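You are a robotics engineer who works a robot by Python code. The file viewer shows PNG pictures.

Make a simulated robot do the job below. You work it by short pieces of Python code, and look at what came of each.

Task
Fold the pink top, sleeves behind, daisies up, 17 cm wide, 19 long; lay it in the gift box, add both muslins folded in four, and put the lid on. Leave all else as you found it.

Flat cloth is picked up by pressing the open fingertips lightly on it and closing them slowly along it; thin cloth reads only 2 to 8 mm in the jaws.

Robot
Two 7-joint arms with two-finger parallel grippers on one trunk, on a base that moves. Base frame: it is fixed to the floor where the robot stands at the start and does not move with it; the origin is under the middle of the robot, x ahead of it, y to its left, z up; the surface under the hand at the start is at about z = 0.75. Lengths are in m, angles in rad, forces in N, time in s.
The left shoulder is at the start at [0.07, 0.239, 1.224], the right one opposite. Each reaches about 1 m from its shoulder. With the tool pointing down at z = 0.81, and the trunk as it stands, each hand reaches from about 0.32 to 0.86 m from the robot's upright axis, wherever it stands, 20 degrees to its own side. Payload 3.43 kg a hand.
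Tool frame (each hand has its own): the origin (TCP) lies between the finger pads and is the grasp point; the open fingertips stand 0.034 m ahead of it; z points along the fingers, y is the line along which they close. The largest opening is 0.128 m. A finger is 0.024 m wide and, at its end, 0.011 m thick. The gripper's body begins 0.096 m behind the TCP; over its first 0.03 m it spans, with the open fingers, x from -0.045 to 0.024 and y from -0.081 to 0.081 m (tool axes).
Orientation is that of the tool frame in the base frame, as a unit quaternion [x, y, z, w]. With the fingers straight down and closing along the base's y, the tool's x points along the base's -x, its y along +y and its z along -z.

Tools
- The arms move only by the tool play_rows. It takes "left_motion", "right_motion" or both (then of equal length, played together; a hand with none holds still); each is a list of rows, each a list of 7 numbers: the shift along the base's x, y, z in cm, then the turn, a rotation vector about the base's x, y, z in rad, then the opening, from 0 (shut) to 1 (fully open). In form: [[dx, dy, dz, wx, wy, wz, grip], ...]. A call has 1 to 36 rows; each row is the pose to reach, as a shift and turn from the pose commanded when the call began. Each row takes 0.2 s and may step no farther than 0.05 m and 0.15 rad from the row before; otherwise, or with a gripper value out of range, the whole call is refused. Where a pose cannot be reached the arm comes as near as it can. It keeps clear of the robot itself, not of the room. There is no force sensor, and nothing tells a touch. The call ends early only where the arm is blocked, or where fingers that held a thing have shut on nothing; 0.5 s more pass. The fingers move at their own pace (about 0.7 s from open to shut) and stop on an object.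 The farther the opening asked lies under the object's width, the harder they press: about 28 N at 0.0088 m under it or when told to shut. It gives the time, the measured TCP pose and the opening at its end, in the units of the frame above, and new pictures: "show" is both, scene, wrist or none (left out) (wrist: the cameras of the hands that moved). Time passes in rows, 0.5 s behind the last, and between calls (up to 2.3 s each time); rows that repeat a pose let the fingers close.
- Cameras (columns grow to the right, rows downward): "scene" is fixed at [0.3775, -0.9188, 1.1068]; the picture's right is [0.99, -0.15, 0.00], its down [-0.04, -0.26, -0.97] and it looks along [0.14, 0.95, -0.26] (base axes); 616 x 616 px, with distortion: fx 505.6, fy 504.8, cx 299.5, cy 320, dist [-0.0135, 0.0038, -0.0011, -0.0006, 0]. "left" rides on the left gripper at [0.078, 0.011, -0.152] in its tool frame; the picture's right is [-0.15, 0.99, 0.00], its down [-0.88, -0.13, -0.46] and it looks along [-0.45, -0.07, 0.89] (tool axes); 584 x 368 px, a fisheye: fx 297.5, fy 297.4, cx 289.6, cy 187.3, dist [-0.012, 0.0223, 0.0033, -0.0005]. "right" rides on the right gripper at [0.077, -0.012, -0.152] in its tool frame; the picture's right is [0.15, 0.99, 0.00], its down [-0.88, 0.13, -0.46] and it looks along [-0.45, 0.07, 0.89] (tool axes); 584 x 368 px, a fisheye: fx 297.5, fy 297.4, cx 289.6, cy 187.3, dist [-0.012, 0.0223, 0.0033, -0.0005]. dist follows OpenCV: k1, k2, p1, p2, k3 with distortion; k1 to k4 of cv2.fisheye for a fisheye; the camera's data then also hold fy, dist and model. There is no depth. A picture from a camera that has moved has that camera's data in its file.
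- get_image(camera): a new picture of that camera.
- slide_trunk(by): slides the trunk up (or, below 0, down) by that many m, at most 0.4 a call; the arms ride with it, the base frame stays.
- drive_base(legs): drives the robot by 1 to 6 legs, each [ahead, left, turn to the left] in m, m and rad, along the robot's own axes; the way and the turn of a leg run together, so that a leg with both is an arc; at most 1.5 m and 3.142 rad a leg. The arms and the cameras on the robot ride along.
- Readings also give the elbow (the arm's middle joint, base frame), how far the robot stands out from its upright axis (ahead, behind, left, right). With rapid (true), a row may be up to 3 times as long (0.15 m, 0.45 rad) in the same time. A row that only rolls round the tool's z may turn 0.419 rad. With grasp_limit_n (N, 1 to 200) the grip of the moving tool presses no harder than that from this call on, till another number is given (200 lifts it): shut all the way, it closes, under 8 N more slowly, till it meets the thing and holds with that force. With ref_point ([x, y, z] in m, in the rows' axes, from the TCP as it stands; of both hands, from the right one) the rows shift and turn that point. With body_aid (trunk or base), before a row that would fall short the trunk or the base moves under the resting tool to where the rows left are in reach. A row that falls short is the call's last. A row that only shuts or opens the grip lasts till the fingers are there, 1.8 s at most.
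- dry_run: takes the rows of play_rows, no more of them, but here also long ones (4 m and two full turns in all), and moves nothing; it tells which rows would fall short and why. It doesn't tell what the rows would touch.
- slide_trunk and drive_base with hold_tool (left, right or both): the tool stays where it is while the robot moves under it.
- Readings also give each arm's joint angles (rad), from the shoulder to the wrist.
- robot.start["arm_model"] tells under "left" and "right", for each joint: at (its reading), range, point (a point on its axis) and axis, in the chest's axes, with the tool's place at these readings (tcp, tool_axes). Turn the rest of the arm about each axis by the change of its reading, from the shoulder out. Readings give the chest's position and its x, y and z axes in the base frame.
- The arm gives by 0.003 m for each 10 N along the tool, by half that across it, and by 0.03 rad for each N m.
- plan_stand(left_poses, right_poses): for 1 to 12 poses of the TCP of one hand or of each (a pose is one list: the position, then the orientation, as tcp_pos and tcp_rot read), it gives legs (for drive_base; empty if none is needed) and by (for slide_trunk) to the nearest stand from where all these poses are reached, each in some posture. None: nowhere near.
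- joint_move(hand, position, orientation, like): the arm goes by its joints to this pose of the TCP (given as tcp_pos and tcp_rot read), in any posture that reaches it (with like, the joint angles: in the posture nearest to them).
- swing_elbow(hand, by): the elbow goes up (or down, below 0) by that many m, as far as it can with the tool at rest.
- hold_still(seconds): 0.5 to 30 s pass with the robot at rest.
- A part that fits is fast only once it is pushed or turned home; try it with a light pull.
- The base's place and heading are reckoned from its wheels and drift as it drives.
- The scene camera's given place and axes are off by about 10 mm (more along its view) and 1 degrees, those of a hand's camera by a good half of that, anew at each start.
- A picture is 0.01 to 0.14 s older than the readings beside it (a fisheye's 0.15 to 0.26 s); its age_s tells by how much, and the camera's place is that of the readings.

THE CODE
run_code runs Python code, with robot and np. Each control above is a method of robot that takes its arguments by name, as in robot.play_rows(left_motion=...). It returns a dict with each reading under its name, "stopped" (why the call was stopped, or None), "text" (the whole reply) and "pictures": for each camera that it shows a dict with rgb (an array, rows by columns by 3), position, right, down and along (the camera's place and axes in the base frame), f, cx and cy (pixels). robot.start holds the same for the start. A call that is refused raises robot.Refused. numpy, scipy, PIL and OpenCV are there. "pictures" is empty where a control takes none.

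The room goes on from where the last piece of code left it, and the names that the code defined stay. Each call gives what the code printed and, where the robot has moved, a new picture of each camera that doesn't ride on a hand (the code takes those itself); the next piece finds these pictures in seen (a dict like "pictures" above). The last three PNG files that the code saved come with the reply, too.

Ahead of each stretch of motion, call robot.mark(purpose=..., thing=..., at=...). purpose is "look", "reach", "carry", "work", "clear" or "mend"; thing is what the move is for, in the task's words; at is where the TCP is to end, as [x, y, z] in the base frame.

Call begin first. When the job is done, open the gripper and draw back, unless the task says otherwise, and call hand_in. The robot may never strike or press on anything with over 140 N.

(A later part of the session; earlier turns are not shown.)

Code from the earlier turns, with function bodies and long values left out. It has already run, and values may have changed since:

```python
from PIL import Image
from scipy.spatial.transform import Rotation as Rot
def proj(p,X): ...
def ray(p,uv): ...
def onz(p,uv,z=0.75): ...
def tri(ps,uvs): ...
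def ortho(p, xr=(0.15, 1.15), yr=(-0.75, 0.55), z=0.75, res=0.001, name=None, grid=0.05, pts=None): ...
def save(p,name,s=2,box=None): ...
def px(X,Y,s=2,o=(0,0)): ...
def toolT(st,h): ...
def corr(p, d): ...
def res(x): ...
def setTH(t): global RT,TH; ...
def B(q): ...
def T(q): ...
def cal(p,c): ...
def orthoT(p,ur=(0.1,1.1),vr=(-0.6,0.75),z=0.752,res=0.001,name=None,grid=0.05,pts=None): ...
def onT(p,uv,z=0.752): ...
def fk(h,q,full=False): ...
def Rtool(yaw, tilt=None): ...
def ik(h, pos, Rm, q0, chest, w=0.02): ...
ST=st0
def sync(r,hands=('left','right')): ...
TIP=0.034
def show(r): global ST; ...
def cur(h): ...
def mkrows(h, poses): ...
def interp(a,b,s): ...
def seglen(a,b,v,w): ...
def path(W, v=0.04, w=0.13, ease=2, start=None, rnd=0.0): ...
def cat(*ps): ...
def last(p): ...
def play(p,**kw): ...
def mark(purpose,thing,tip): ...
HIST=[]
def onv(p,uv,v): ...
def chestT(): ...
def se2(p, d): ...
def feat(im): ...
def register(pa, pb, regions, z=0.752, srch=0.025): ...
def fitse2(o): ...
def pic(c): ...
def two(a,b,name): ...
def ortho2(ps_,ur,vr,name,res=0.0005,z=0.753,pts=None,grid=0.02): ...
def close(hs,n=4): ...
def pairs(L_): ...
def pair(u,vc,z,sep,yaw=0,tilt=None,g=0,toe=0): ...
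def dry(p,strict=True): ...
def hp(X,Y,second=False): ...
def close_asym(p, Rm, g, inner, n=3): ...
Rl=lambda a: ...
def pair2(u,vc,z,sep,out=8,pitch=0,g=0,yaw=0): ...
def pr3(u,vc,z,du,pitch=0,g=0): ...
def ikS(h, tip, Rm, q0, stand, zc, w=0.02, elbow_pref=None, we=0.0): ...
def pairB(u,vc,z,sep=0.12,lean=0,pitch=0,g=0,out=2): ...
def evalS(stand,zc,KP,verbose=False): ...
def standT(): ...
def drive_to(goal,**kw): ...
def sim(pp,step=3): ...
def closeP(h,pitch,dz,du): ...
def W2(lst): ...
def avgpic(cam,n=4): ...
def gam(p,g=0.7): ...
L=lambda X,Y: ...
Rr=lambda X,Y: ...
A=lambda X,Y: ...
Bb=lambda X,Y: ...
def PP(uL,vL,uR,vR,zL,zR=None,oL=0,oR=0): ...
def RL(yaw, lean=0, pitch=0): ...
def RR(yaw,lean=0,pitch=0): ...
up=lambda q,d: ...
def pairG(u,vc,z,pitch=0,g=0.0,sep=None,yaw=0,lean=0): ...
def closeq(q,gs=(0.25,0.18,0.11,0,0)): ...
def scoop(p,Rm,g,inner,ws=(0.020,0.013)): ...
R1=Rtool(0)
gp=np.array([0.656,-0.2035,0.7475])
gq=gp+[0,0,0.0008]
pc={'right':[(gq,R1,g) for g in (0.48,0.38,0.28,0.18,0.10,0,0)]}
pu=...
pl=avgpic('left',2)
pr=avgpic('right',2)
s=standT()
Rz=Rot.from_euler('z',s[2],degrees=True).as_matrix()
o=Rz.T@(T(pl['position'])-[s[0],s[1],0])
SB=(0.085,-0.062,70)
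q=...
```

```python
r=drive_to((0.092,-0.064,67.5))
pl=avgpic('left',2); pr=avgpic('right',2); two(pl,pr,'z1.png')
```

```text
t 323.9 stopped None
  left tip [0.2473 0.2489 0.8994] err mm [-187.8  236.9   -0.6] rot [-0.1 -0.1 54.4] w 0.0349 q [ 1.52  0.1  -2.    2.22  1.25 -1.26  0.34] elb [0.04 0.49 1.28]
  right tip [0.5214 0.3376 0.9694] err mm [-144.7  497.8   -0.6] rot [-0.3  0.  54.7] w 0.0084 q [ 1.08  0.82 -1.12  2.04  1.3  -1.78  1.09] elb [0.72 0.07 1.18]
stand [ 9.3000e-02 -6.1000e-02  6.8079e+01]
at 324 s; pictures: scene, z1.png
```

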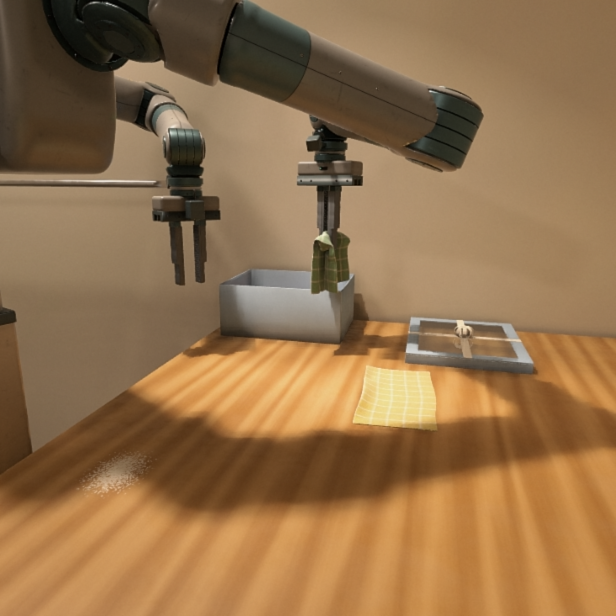

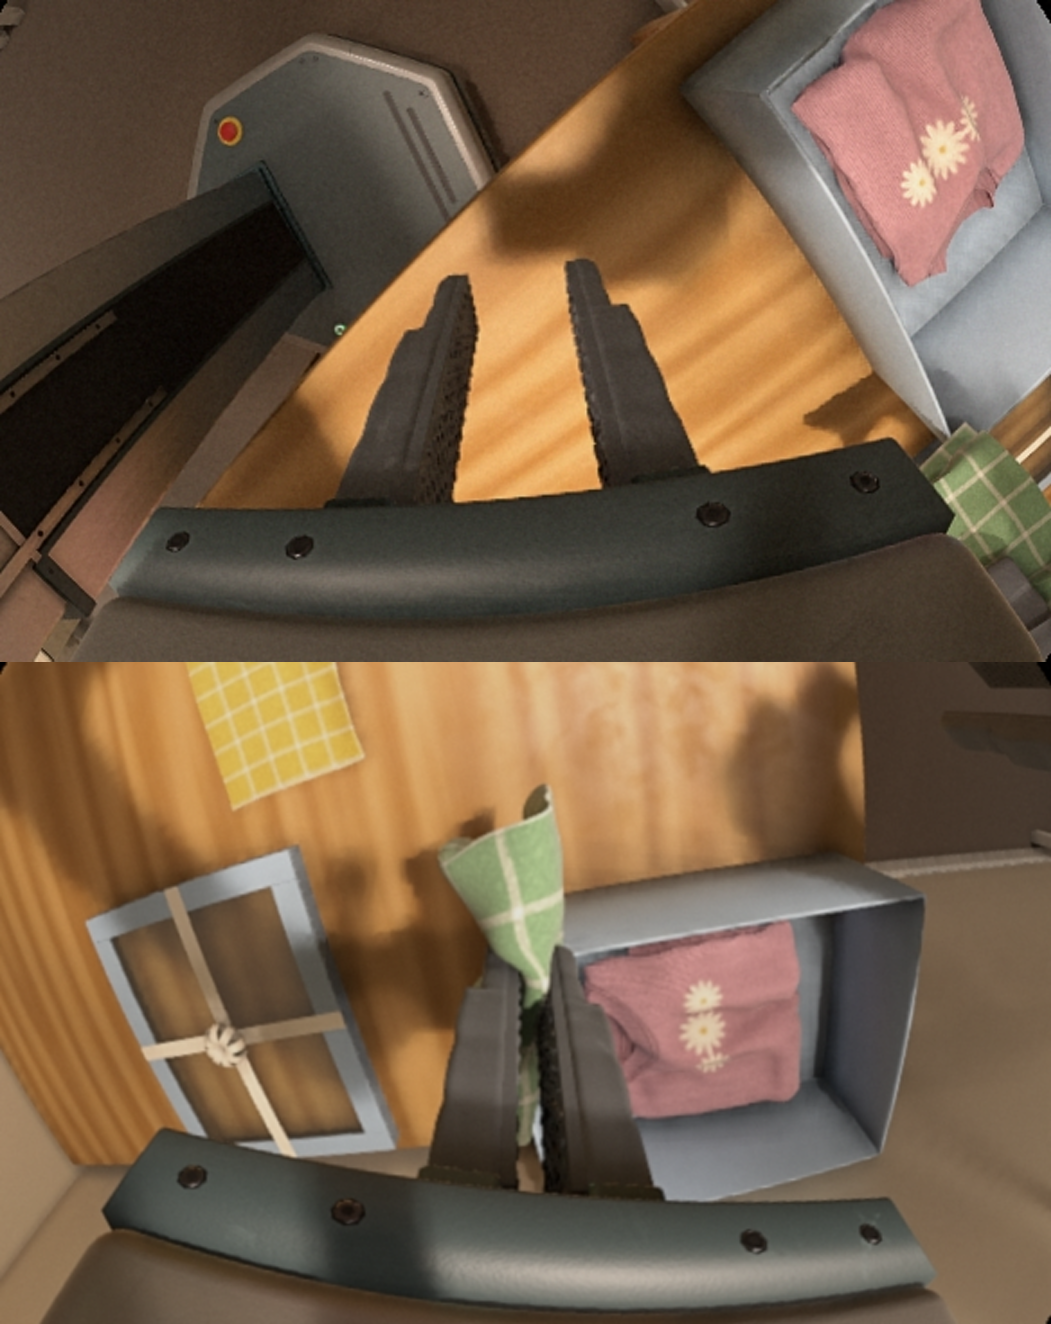

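```python
print('rim R',[onT(pr,hp(X,Y,True),0.8735)[0].round(4) for X,Y in [(923,898),(880,1155),(750,915),(580,953),(700,1197)]])
print('rim L',[onT(pl,hp(X,Y,False),0.8735)[0].round(4) for X,Y in [(762,95),(947,433),(870,0)]])
for n,a_,b_ in [('daisyR',(918,186),(703,997)),('daisyC',(945,149),(702,1033)),('nearR',(793,106),(790,924)),('farR',(910,283),(585,968)),('rim',(762,95),(923,898))]:
    X,e=tri([pl,pr],[hp(*a_,False),hp(*b_,True)]); print(n,T(X).round(4),e)
print('lid',[onT(pr,hp(X,Y,True),0.7725)[0].round(4) for X,Y in [(292,846),(86,921),(390,1150),(225,1045)]])
print('yellow',[onT(pr,hp(X,Y,True),0.752)[0].round(4) for X,Y in [(233,809),(364,758)]])
ortho2([pr],(0.22,0.60),(0.33,0.64),'z2.png',0.0004,0.79)
```

```text
rim R [array([0.2631, 0.3779, 0.8735]), array([0.2612, 0.6101, 0.8735]), array([0.395 , 0.3704, 0.8735]), array([0.4975, 0.3751, 0.8735]), array([0.4321, 0.6009, 0.8735])]
rim L [array([0.26  , 0.3733, 0.8735]), array([0.5114, 0.37  , 0.8735]), array([0.2604, 0.4446, 0.8735])]
daisyR [0.405  0.4623 0.7914] [0.0023, 0.0023]
daisyC [0.4049 0.5014 0.7828] [0.002, 0.002]
nearR [0.3145 0.4257 0.7629] [0.0029, 0.0029]
farR [0.4922 0.4346 0.7587] [0.0021, 0.0021]
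rim [0.2613 0.3766 0.8708] [0.0023, 0.0023]
lid [array([0.6898, 0.2843, 0.7725]), array([0.9352, 0.2805, 0.7725]), array([0.7081, 0.584 , 0.7725]), array([0.8299, 0.4374, 0.7725])]
yellow [array([0.7422, 0.2401, 0.752 ]), array([0.6221, 0.2363, 0.752 ])]
at 324 s; pictures: z2.png
```

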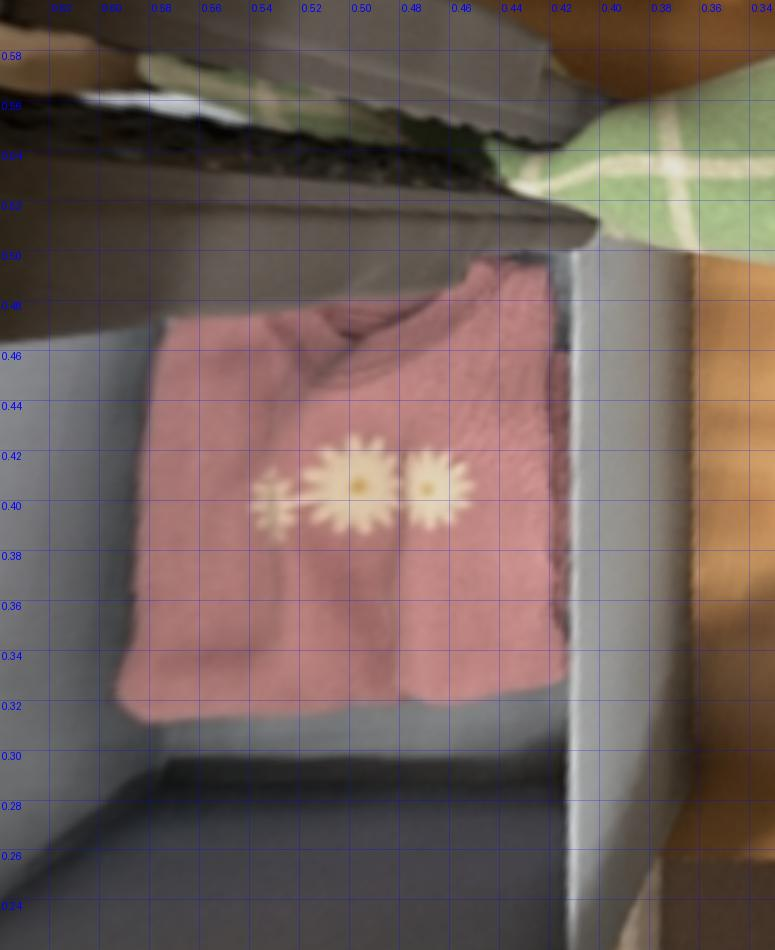

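```python
MV=0.505
def RP(pitch,yaw=90): return Rot.from_euler('y',pitch,degrees=True).as_matrix()@Rtool(yaw)
print(RP(20)[:,2])
W=[(np.array([0.43,0.455,0.968]),RP(0,82),0.0),(np.array([0.345,MV,0.94]),RP(0),0.0),(np.array([0.318,MV,0.885]),RP(0),0.0)]
pa=path({'right':W},v=0.035,rnd=0.8); sim(pa,2); dry(pa); r=play(pa)
pl=avgpic('left',2); pr=avgpic('right',2); two(pl,pr,'z1.png')
```

```text
[-0.34202014  0.         -0.93969262]
right q end [ 1.11  0.21 -1.32  1.47  1.12 -1.66  0.8 ] q4 1.47 2.0 elbow min [0.54 0.08 1.14] max [0.71 0.25 1.18] err 0.0
dry 11 every row is in reach
t 327.5 stopped None
  left tip [0.2461 0.2491 0.8996] err mm [-1.2  0.2  0.2] rot [0. 0. 0.] w 0.0349 q [ 1.52  0.1  -2.    2.22  1.25 -1.26  0.34] elb [0.05 0.5  1.28]
  right tip [0.3175 0.5051 0.8849] err mm [-0.5  0.1 -0.1] rot [ 0.   0.  -0.1] w 0.0032 q [ 1.14  0.22 -1.36  1.5   1.14 -1.64  0.84] elb [0.54 0.25 1.15]
   right joints allow a turn about the tool's z of [2.443, -3.84]
at 328 s; pictures: scene, z1.png
```

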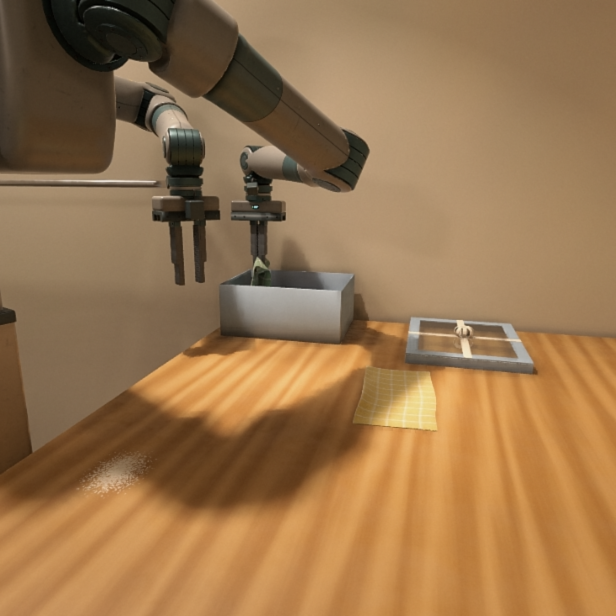

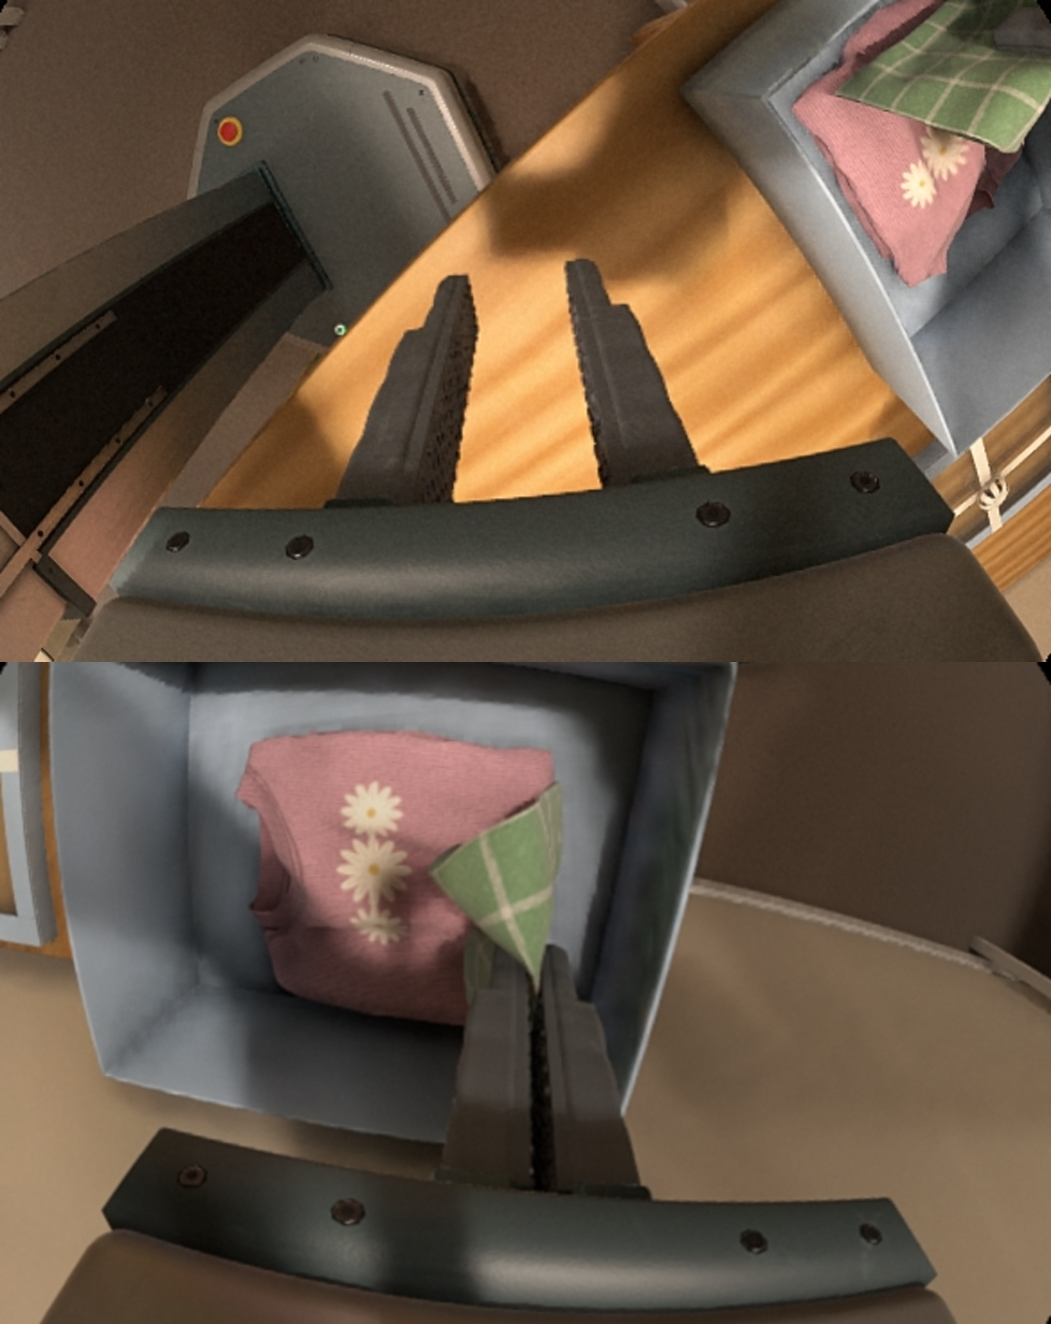

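```python
ps=avgpic('scene',3)
a_=Image.fromarray(gam(pl)['rgb']).crop((424,0,584,120)).resize((800,600),Image.LANCZOS)
b_=Image.fromarray(gam(pr)['rgb']).crop((200,50,360,220)).resize((800,850),Image.LANCZOS)
c_=Image.fromarray(gam(ps)['rgb']).crop((230,230,290,300)).resize((514,600),Image.LANCZOS)
im=Image.new('RGB',(1320,1450)); im.paste(a_,(0,0)); im.paste(c_,(805,0)); im.paste(b_,(0,600)); im.save('z1.png')
print(T(pl['position']),T(pr['position']))
for X,Y in [(835,95),(930,125),(1020,150)]:
    print([onT(pl,hp(X,Y,False),z)[0].round(3) for z in (0.80,0.81,0.82,0.83)])
```

```text
[0.19269373 0.30461975 1.08434795] [0.33103626 0.42494575 1.06730428]
[array([0.311, 0.436, 0.8  ]), array([0.307, 0.431, 0.81 ]), array([0.303, 0.427, 0.82 ]), array([0.299, 0.422, 0.83 ])]
[array([0.37 , 0.486, 0.8  ]), array([0.364, 0.479, 0.81 ]), array([0.358, 0.473, 0.82 ]), array([0.351, 0.467, 0.83 ])]
[array([0.438, 0.552, 0.8  ]), array([0.43 , 0.543, 0.81 ]), array([0.421, 0.534, 0.82 ]), array([0.412, 0.526, 0.83 ])]
at 328 s; pictures: z1.png
```

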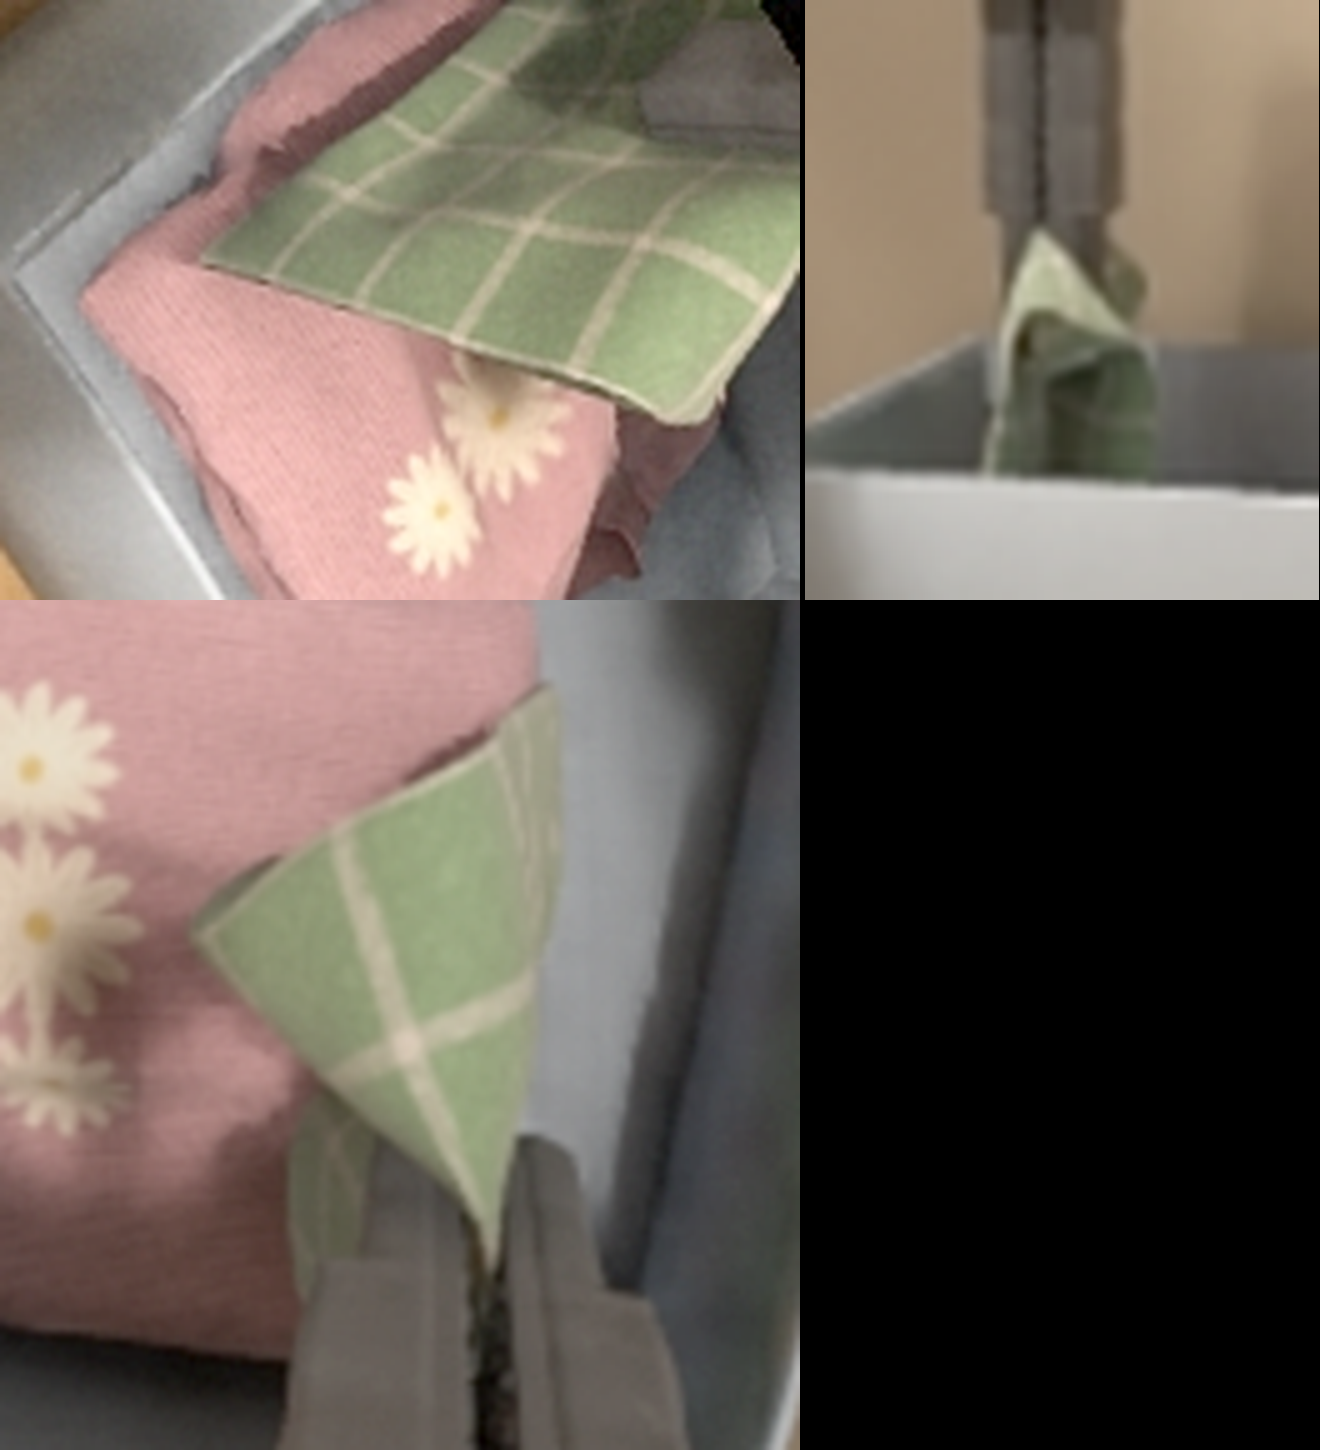

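```python
W=[(np.array([0.332,MV,0.862]),RP(3),0.0),(np.array([0.362,MV,0.835]),RP(11),0.0),(np.array([0.392,MV,0.812]),RP(18),0.0),(np.array([0.408,MV,0.803]),RP(20),0.0)]
pa=path({'right':W},v=0.018,rnd=0.8); sim(pa,2); dry(pa); r=play(pa)
pl=avgpic('left',2); pr=avgpic('right',2); two(gam(pl),gam(pr),'z1.png')
```

```text
right q end [ 0.98  0.39 -1.21  1.22  1.36 -1.36  0.32] q4 1.22 1.47 elbow min [0.55 0.18 1.1 ] max [0.6  0.25 1.15] err 0.0
dry 10 every row is in reach
t 330.0 stopped None
  left tip [0.2465 0.2489 0.8996] err mm [-0.8  0.   0.2] rot [0. 0. 0.] w 0.0349 q [ 1.52  0.1  -2.    2.22  1.25 -1.26  0.34] elb [0.05 0.5  1.28]
  right tip [0.4081 0.5044 0.8035] err mm [-0.  -0.7  0.6] rot [-0.  -0.2 -0.1] w 0.0032 q [ 0.98  0.4  -1.2   1.26  1.35 -1.37  0.35] elb [0.6  0.18 1.1 ]
   right joints allow a turn about the tool's z of [3.316, -3.316]
at 330 s; pictures: scene, z1.png
```

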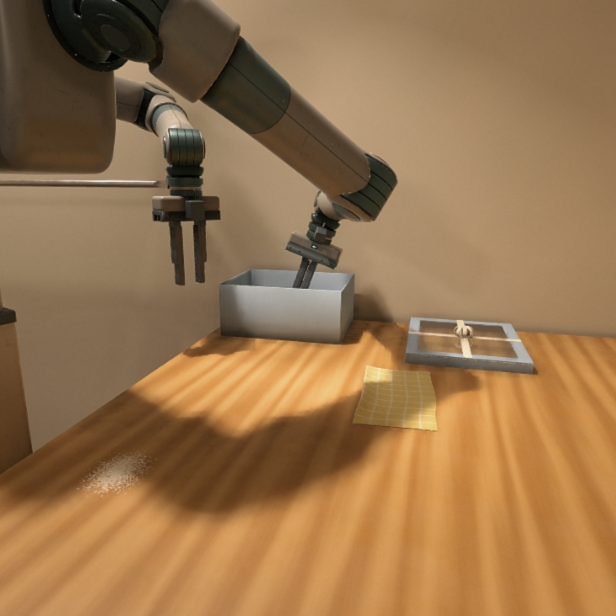

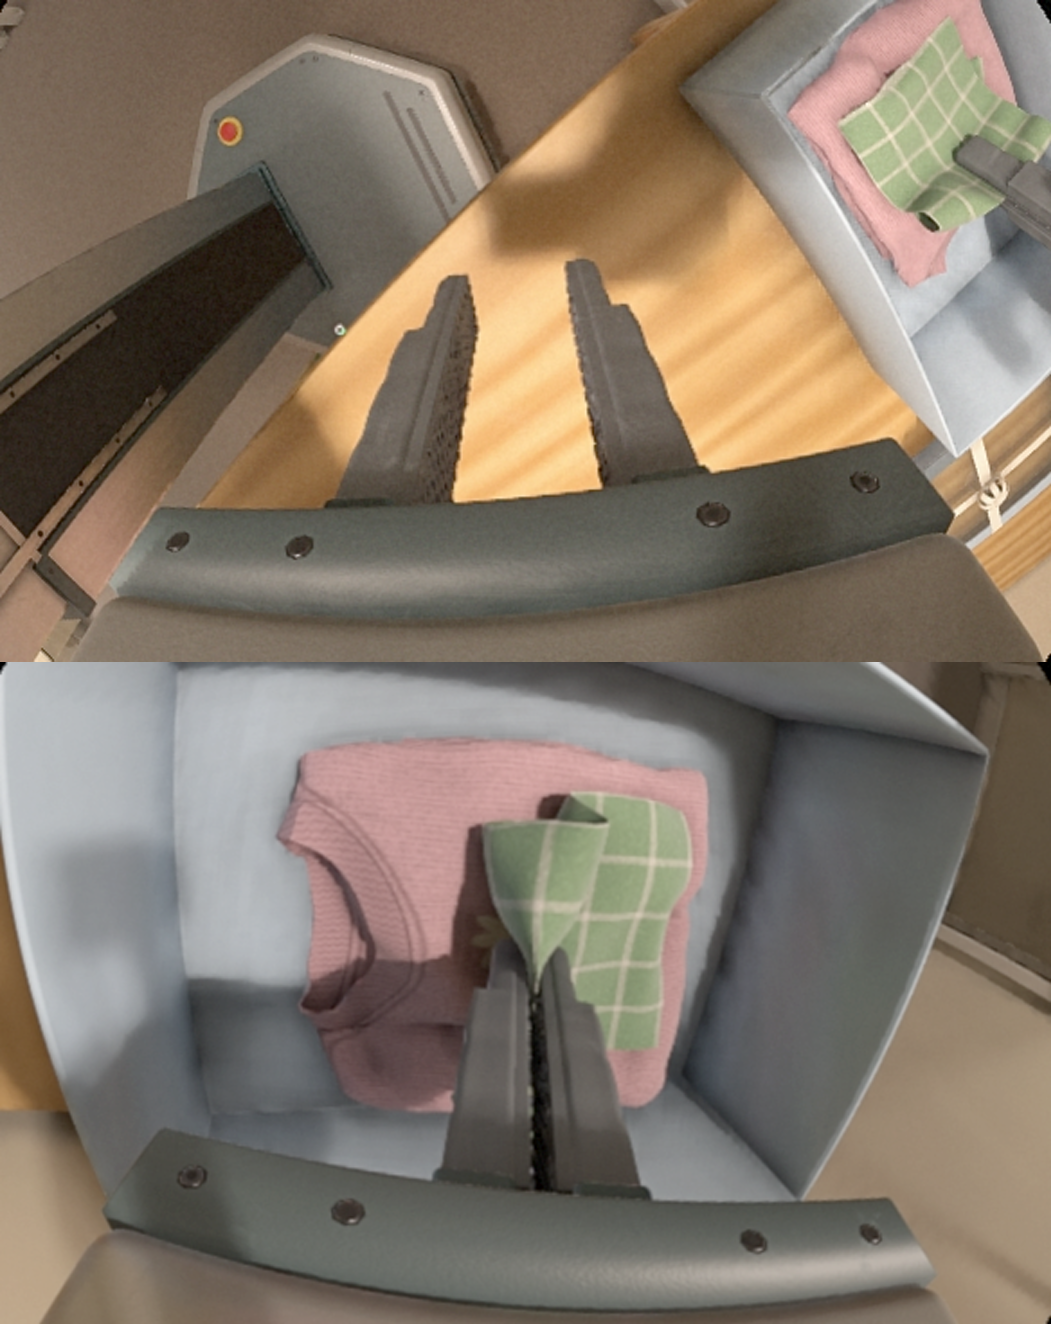

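```python
def relbrush(u0,v0,z0):
    return [(np.array([u0+du,v0,z0+dz]),RP(pt),g) for du,dz,pt,g in [(0.003,0.001,19,0.12),(0.011,0.001,16,0.24),(0.022,0.001,12,0.31),(0.036,0.0,8,0.31),(0.050,0.0,5,0.31),(0.063,0.003,2,0.31)]]
pb={'right':relbrush(0.408,MV,0.803)}
pc=path({'right':[(np.array([0.476,MV-0.002,0.83]),RP(0),0.31),(np.array([0.47,MV-0.01,0.90]),RP(0),0.5)]},v=0.03,start={'right':pb['right'][-1]},rnd=0.5)
pp=cat(pb,pc); dry(pp)
mark('clear','green muslin',(0.47,MV-0.01,0.90)); r=play(pp)
pl=avgpic('left',2); pr=avgpic('right',2); two(gam(pl),gam(pr),'z1.png')
ortho2([gam(pr)],(0.24,0.58),(0.36,0.62),'z2.png',0.0003,0.79)
```

```text
dry 12 every row is in reach
t 332.9 stopped None
  left tip [0.2465 0.2489 0.8996] err mm [-0.8  0.   0.2] rot [0. 0. 0.] w 0.0349 q [ 1.52  0.1  -2.    2.22  1.25 -1.26  0.34] elb [0.05 0.5  1.28]
  right tip [0.4706 0.4943 0.9001] err mm [ 0.5 -0.7  0.1] rot [-0.1 -0.1 -0.1] w 0.0643 q [ 1.16  0.47 -1.3   1.5   1.2  -1.62  0.6 ] elb [0.63 0.19 1.17]
   right joints allow a turn about the tool's z of [2.618, -3.665]
at 333 s; pictures: scene, z1.png, z2.png
```

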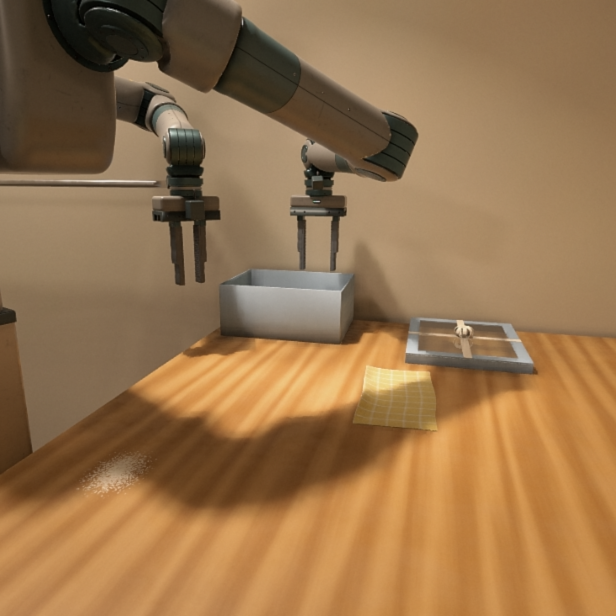

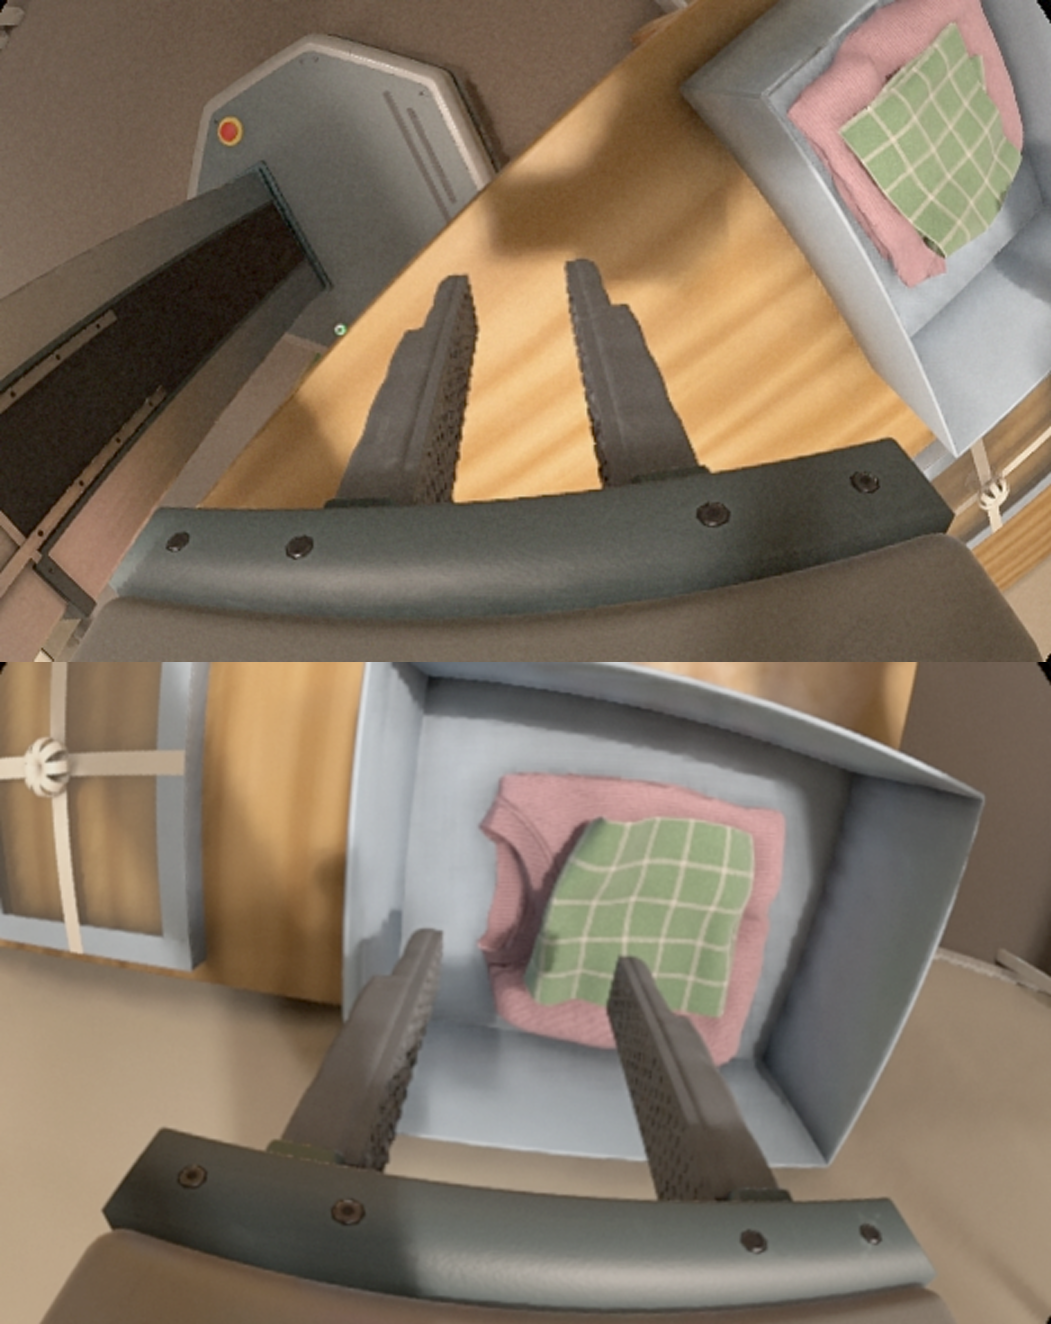

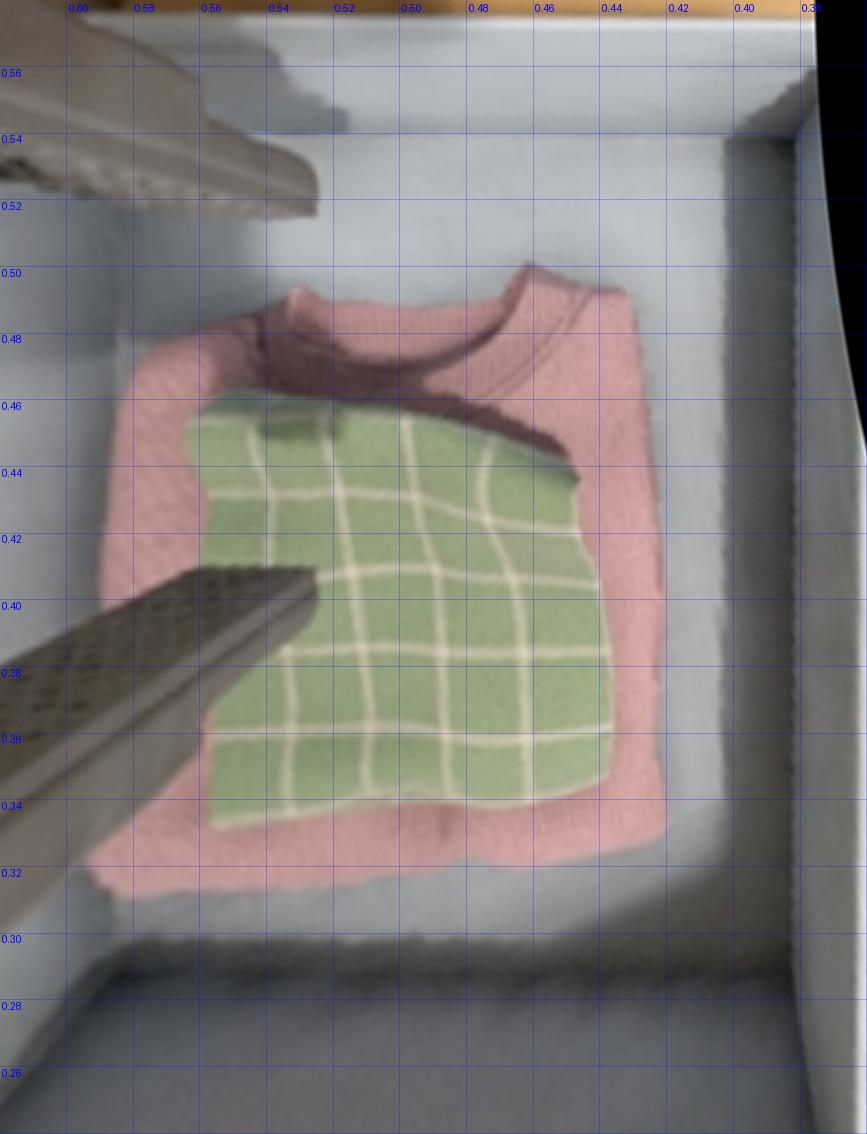

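```python
pl=avgpic('left',6); pr=avgpic('right',4)
save(gam(pl,0.8),'z1.png',7,(430,0,584,170))
save(gam(pr,0.8),'z2.png',6,(260,55,450,230))
for n,a_,b_ in [('near-right',(840,130),(752,832)),('far-right',(945,257),(592,822)),('near-left',(955,22),(722,1016))]:
    X,e=tri([pl,pr],[hp(*a_,False),hp(*b_,True)]); print(n,T(X).round(4),e)
```

```text
near-right [0.341  0.4365 0.7768] [0.0007, 0.0007]
far-right [0.4447 0.4454 0.8142] [0.0017, 0.0017]
near-left [0.3337 0.5525 0.793 ] [0.002, 0.002]
at 333 s; pictures: z1.png, z2.png
```

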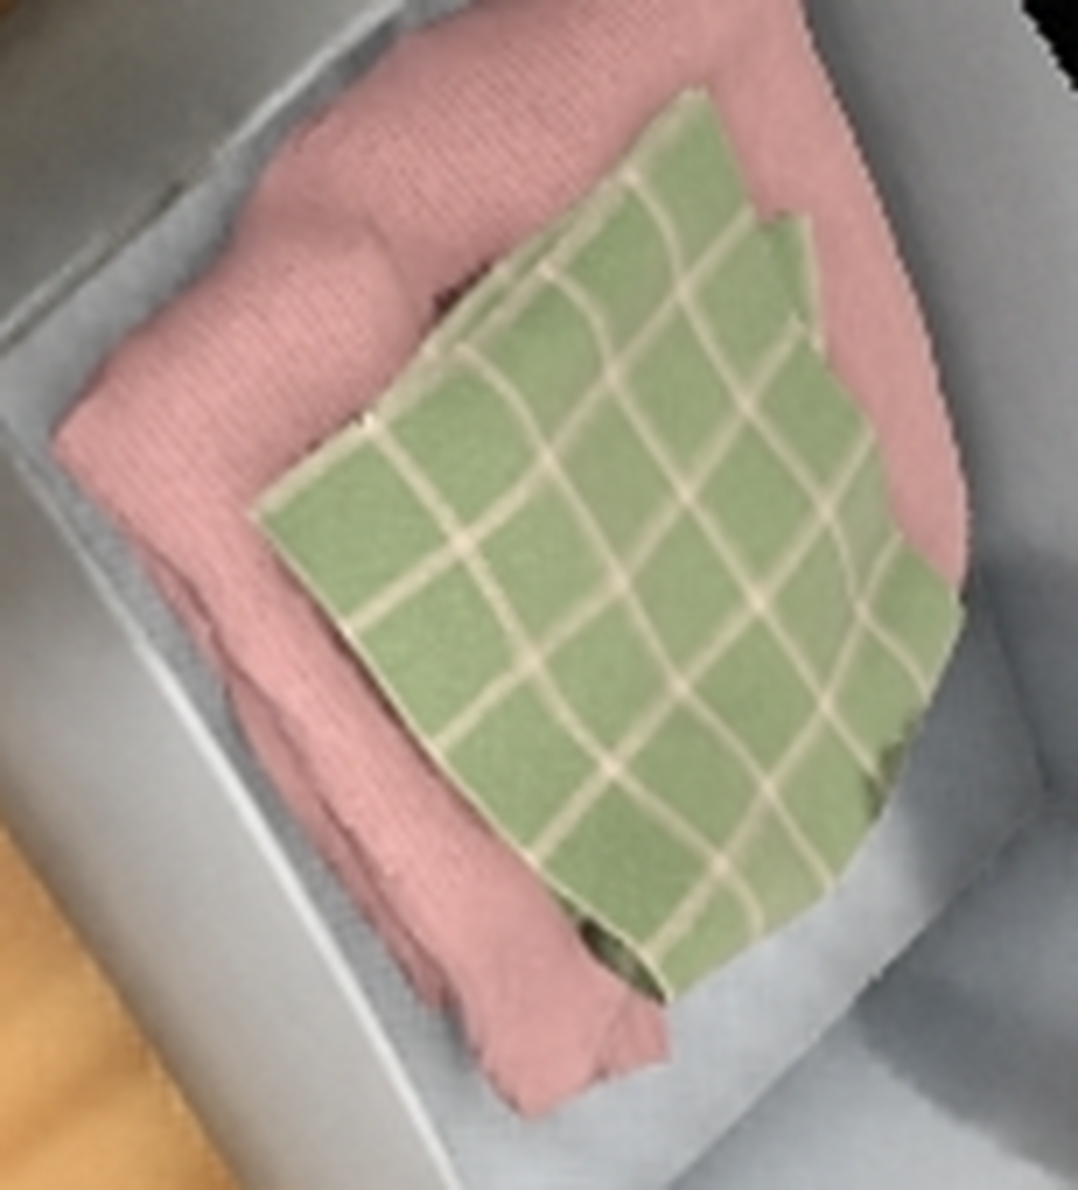

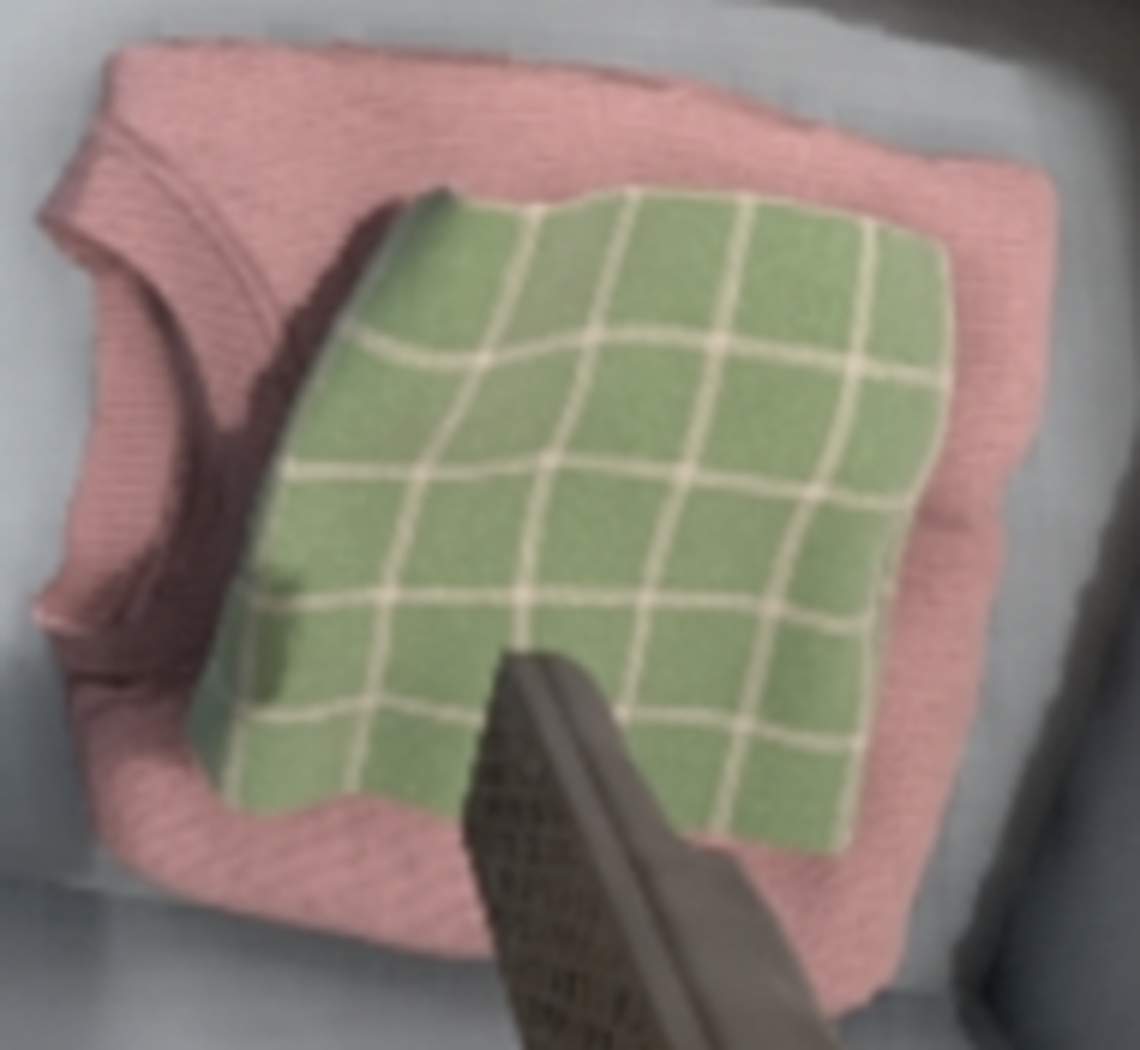

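```python
Lz=lambda X,Y:px(X,Y,7,(430,0))
for n,a_ in [('up corner',(700,90)),('up side',(755,215)),('up side2',(800,320)),('lo corner',(805,215)),('lo end',(760,222)),('lo side',(822,350)),('lo crease',(585,925)),('lo crease2',(640,990))]:
    print(n,[onT(pl,Lz(*a_),z)[0].round(3) for z in (0.775,0.785,0.793)])
ortho2([gam(pl,0.8)],(0.28,0.52),(0.40,0.62),'z1.png',0.00025,0.785)
```

```text
up corner [array([0.342, 0.564, 0.775]), array([0.337, 0.555, 0.785]), array([0.333, 0.549, 0.793])]
up side [array([0.367, 0.562, 0.775]), array([0.362, 0.553, 0.785]), array([0.357, 0.547, 0.793])]
up side2 [array([0.39 , 0.561, 0.775]), array([0.383, 0.552, 0.785]), array([0.378, 0.546, 0.793])]
lo corner [array([0.375, 0.573, 0.775]), array([0.369, 0.565, 0.785]), array([0.364, 0.558, 0.793])]
lo end [array([0.369, 0.562, 0.775]), array([0.363, 0.554, 0.785]), array([0.359, 0.547, 0.793])]
lo side [array([0.398, 0.563, 0.775]), array([0.391, 0.554, 0.785]), array([0.386, 0.548, 0.793])]
lo crease [array([0.453, 0.454, 0.775]), array([0.444, 0.449, 0.785]), array([0.438, 0.445, 0.793])]
lo crease2 [array([0.475, 0.459, 0.775]), array([0.465, 0.454, 0.785]), array([0.458, 0.45 , 0.793])]
at 333 s; pictures: z1.png
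```

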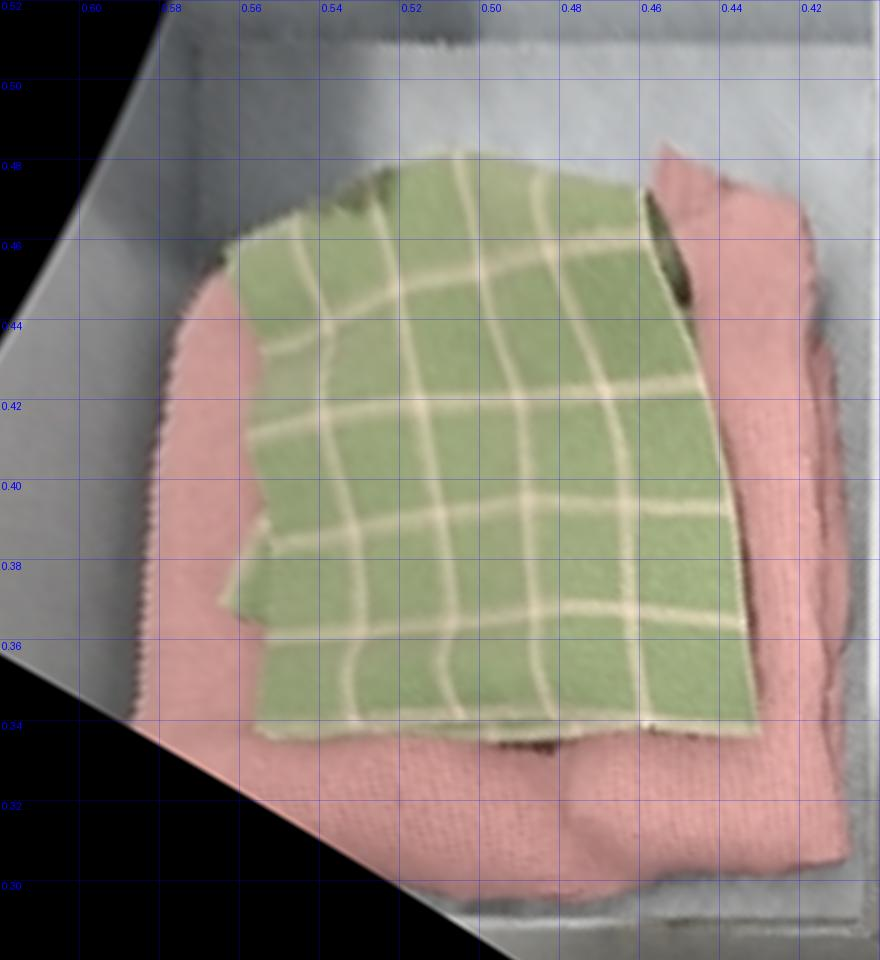

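```python
for i in (70,73,88):
    st=HIST[i][2]; o=[]
    for h in ('left','right'):
        tc,Rm=toolT(st,h); o.append(((T(tc+Rm[:,2]*TIP)).round(3),(RT.T@Rm)[:,2].round(3)))
    print(i,o)
def pairC(u,vc,z,sep=0.08,lL=9.5,lR=23,pitch=0,g=0.0,yaw=0,gR=None):
    d=np.array([-np.sin(np.radians(yaw)),np.cos(np.radians(yaw)),0])*sep/2; c=np.array([u,vc,z])
    return (c+d,RL(yaw,lL,pitch),g),(c-d,RR(yaw,lR,pitch),g if gR is None else gR)
for lR in (18,20,23,26):
    k=pairC(0.45,0.502,0.86,0.08,9.5,lR,0,0.33)
    W={'left':[(np.array([0.33,0.42,0.92]),RL(25,5),0.33),(np.array([0.40,0.53,0.91]),RL(5,10),0.33),k[0]],'right':[(np.array([0.52,0.40,0.93]),RR(0,12),0.33),(np.array([0.48,0.42,0.91]),RR(0,20),0.33),k[1]]}
    pp=path(W,v=0.04,rnd=0.6); print(lR); dry(pp,False)
sim(pp,2)
```

```text
70 [(array([0.282, 0.098, 0.8  ]), array([ 0.003, -0.053, -0.999])), (array([ 0.283, -0.011,  0.8  ]), array([-0.003,  0.053, -0.999]))]
73 [(array([0.271, 0.1  , 0.758]), array([ 0.003, -0.053, -0.999])), (array([ 0.266, -0.004,  0.753]), array([ 0.05 ,  0.036, -0.998]))]
88 [(array([0.285, 0.105, 0.797]), array([ 0.005, -0.057, -0.998])), (array([ 0.291, -0.002,  0.797]), array([ 0.001,  0.052, -0.999]))]
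18
dry 12 every row is in reach
20
dry 12 every row is in reach
23
dry 12 every row is in reach
26
dry 12 every row is in reach
left q end [ 1.43 -0.16 -1.98  0.94  1.52 -1.17 -1.59] q4 0.94 2.18 elbow min [0.04 0.44 1.25] max [0.14 0.5  1.32] err 0.0
right q end [ 0.91  0.67 -1.29  1.94  0.71 -1.29  0.84] q4 1.51 2.03 elbow min [0.64 0.07 1.11] max [0.71 0.19 1.17] err 0.0
at 333 s; pictures: scene
```

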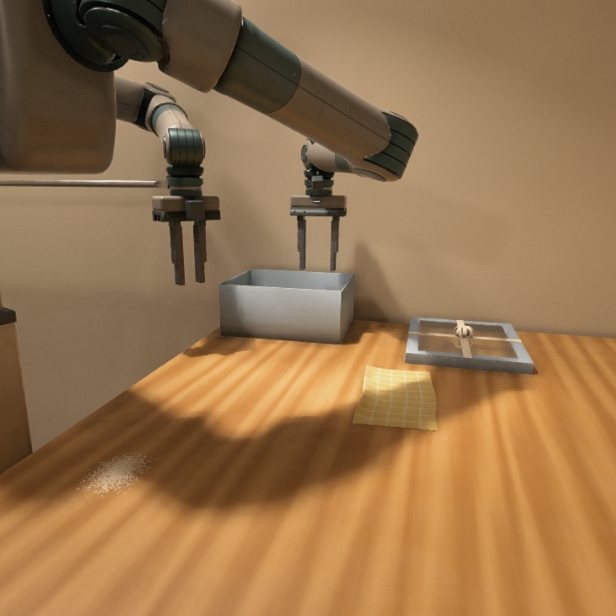

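```python
from scipy.spatial import cKDTree
def boxpts(x,y,z,s=0.008):
    g=np.stack(np.meshgrid(*[np.linspace(a,b,max(2,int(np.ceil((b-a)/s))+1)) for a,b in (x,y,z)],indexing='ij'),-1).reshape(-1,3)
    m=np.zeros(len(g),bool)
    for i,(a,b) in enumerate((x,y,z)): m|=np.isclose(g[:,i],a)|np.isclose(g[:,i],b)
    return g[m]
def cyl(p0,p1,r,s=0.01):
    p0=np.array(p0,float);p1=np.array(p1,float); d=p1-p0; L_=np.linalg.norm(d); d/=L_; a=np.cross(d,[0.3,0.5,0.8]); a/=np.linalg.norm(a); b=np.cross(d,a)
    t=np.linspace(0,2*np.pi,int(2*np.pi*r/s),endpoint=False); ring=r*(np.outer(np.cos(t),a)+np.outer(np.sin(t),b))
    return np.vstack([p0+d*l+ring for l in np.linspace(0,L_,int(L_/s)+2)])
BODY=np.vstack([boxpts((-0.026,0.026),(-0.081,0.081),(-0.15,-0.096)),boxpts((-0.046,-0.02),(-0.025,0.025),(-0.15,-0.10)),boxpts((0.058,0.102),(-0.03,0.03),(-0.19,-0.145)),cyl((0,0,-0.15),(0,0,-0.29),0.052)])
def handpts(q):
    p,Rm,g=q; w=max(g*0.128,0.003)/2
    F=np.vstack([boxpts((-0.012,0.012),tuple(sorted((s*w,s*(w+0.011)))),(-0.005,TIP),0.006) for s in (1,-1)]+[boxpts((-0.014,0.014),tuple(sorted((s*w,s*(w+0.02)))),(-0.096,-0.005)) for s in (1,-1)])
    return np.vstack([BODY,F])@Rm.T+(np.asarray(p)-Rm[:,2]*TIP)
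BOX=[0.261,0.545,0.374,0.606]
def boxwalls():
    u0,u1,v0,v1=BOX; P=boxpts((u0,u1),(v0,v1),(0.75,0.8735),0.005)
    return P[np.isclose(P[:,0],u0)|np.isclose(P[:,0],u1)|np.isclose(P[:,1],v0)|np.isclose(P[:,1],v1)]
def clear(pp,step=1):
    BW=cKDTree(boxwalls()); n=len(next(iter(pp.values()))); qs={h:np.array(ST[h+'_joint angles']) for h in ('left','right')}; out=[]
    for i in list(range(0,n,step))+[n-1]:
        P={}
        for h in qs:
            q=pp[h][i] if h in pp else cur(h)
            qs[h],e,pts=ikS(h,q[0],q[1],qs[h],standT(),ST['chest position'][2])
            P[h]=np.vstack([handpts(q),cyl(pts[3],pts[5],0.05,0.015),cyl(pts[3]-[0,0,0.06],pts[3]+[0,0,0.06],0.065,0.015)])
        out.append([cKDTree(P['left']).query(P['right'])[0].min(),P['left'][:,1].max(),P['right'][:,1].max(),BW.query(P['left'])[0].min(),BW.query(P['right'])[0].min()])
    o=np.array(out); print('hand-hand min %.3f at %d | max v L %.3f R %.3f | box L %.3f R %.3f'%(o[:,0].min(),o[:,0].argmin()*step,o[:,1].max(),o[:,2].max(),o[:,3].min(),o[:,4].min())); return o
k=pairC(0.452,0.502,0.855,0.08,10,23,0,0.33)
W={'left':[(np.array([0.275,0.40,0.915]),RL(25,4),0.33),(np.array([0.32,0.53,0.905]),RL(3,10),0.33),(np.array([0.41,0.542,0.885]),RL(0,10),0.33),k[0]],'right':[(np.array([0.50,0.46,0.91]),RR(0,10),0.4),(np.array([0.50,0.44,0.905]),RR(0,19),0.33),(np.array([0.47,0.452,0.885]),RR(0,23),0.33),k[1]]}
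pp=path(W,v=0.04,rnd=0.6); o=clear(pp); print(o.round(3)); sim(pp,1); dry(pp)
kk=pairC(0.452,0.502,0.785,0.08,10,23,0,0.33); clear({'left':[kk[0]],'right':[kk[1]]})
```

```text
hand-hand min 0.018 at 12 | max v L 0.611 R 0.541 | box L 0.036 R 0.031
[[0.145 0.561 0.541 0.087 0.041]
 [0.127 0.565 0.53  0.065 0.039]
 [0.099 0.569 0.512 0.04  0.037]
 [0.069 0.571 0.496 0.037 0.035]
 [0.051 0.572 0.481 0.039 0.035]
 [0.039 0.572 0.468 0.037 0.034]
 [0.032 0.57  0.459 0.036 0.032]
 [0.051 0.59  0.454 0.039 0.031]
 [0.055 0.604 0.455 0.058 0.031]
 [0.044 0.608 0.46  0.058 0.037]
 [0.025 0.611 0.466 0.053 0.047]
 [0.021 0.611 0.471 0.052 0.051]
 [0.018 0.611 0.473 0.052 0.053]
 [0.018 0.611 0.473 0.052 0.053]]
left q end [ 1.44 -0.17 -2.01  0.93  1.53 -1.15 -1.58] q4 0.93 2.18 elbow min [0.01 0.44 1.25] max [0.15 0.51 1.33] err 0.0
right q end [ 0.93  0.66 -1.3   1.9   0.77 -1.31  0.82] q4 1.5 1.95 elbow min [0.63 0.08 1.11] max [0.7  0.19 1.17] err 0.0
dry 13 every row is in reach
hand-hand min 0.018 at 0 | max v L 0.611 R 0.473 | box L 0.037 R 0.024
at 333 s; pictures: scene
```

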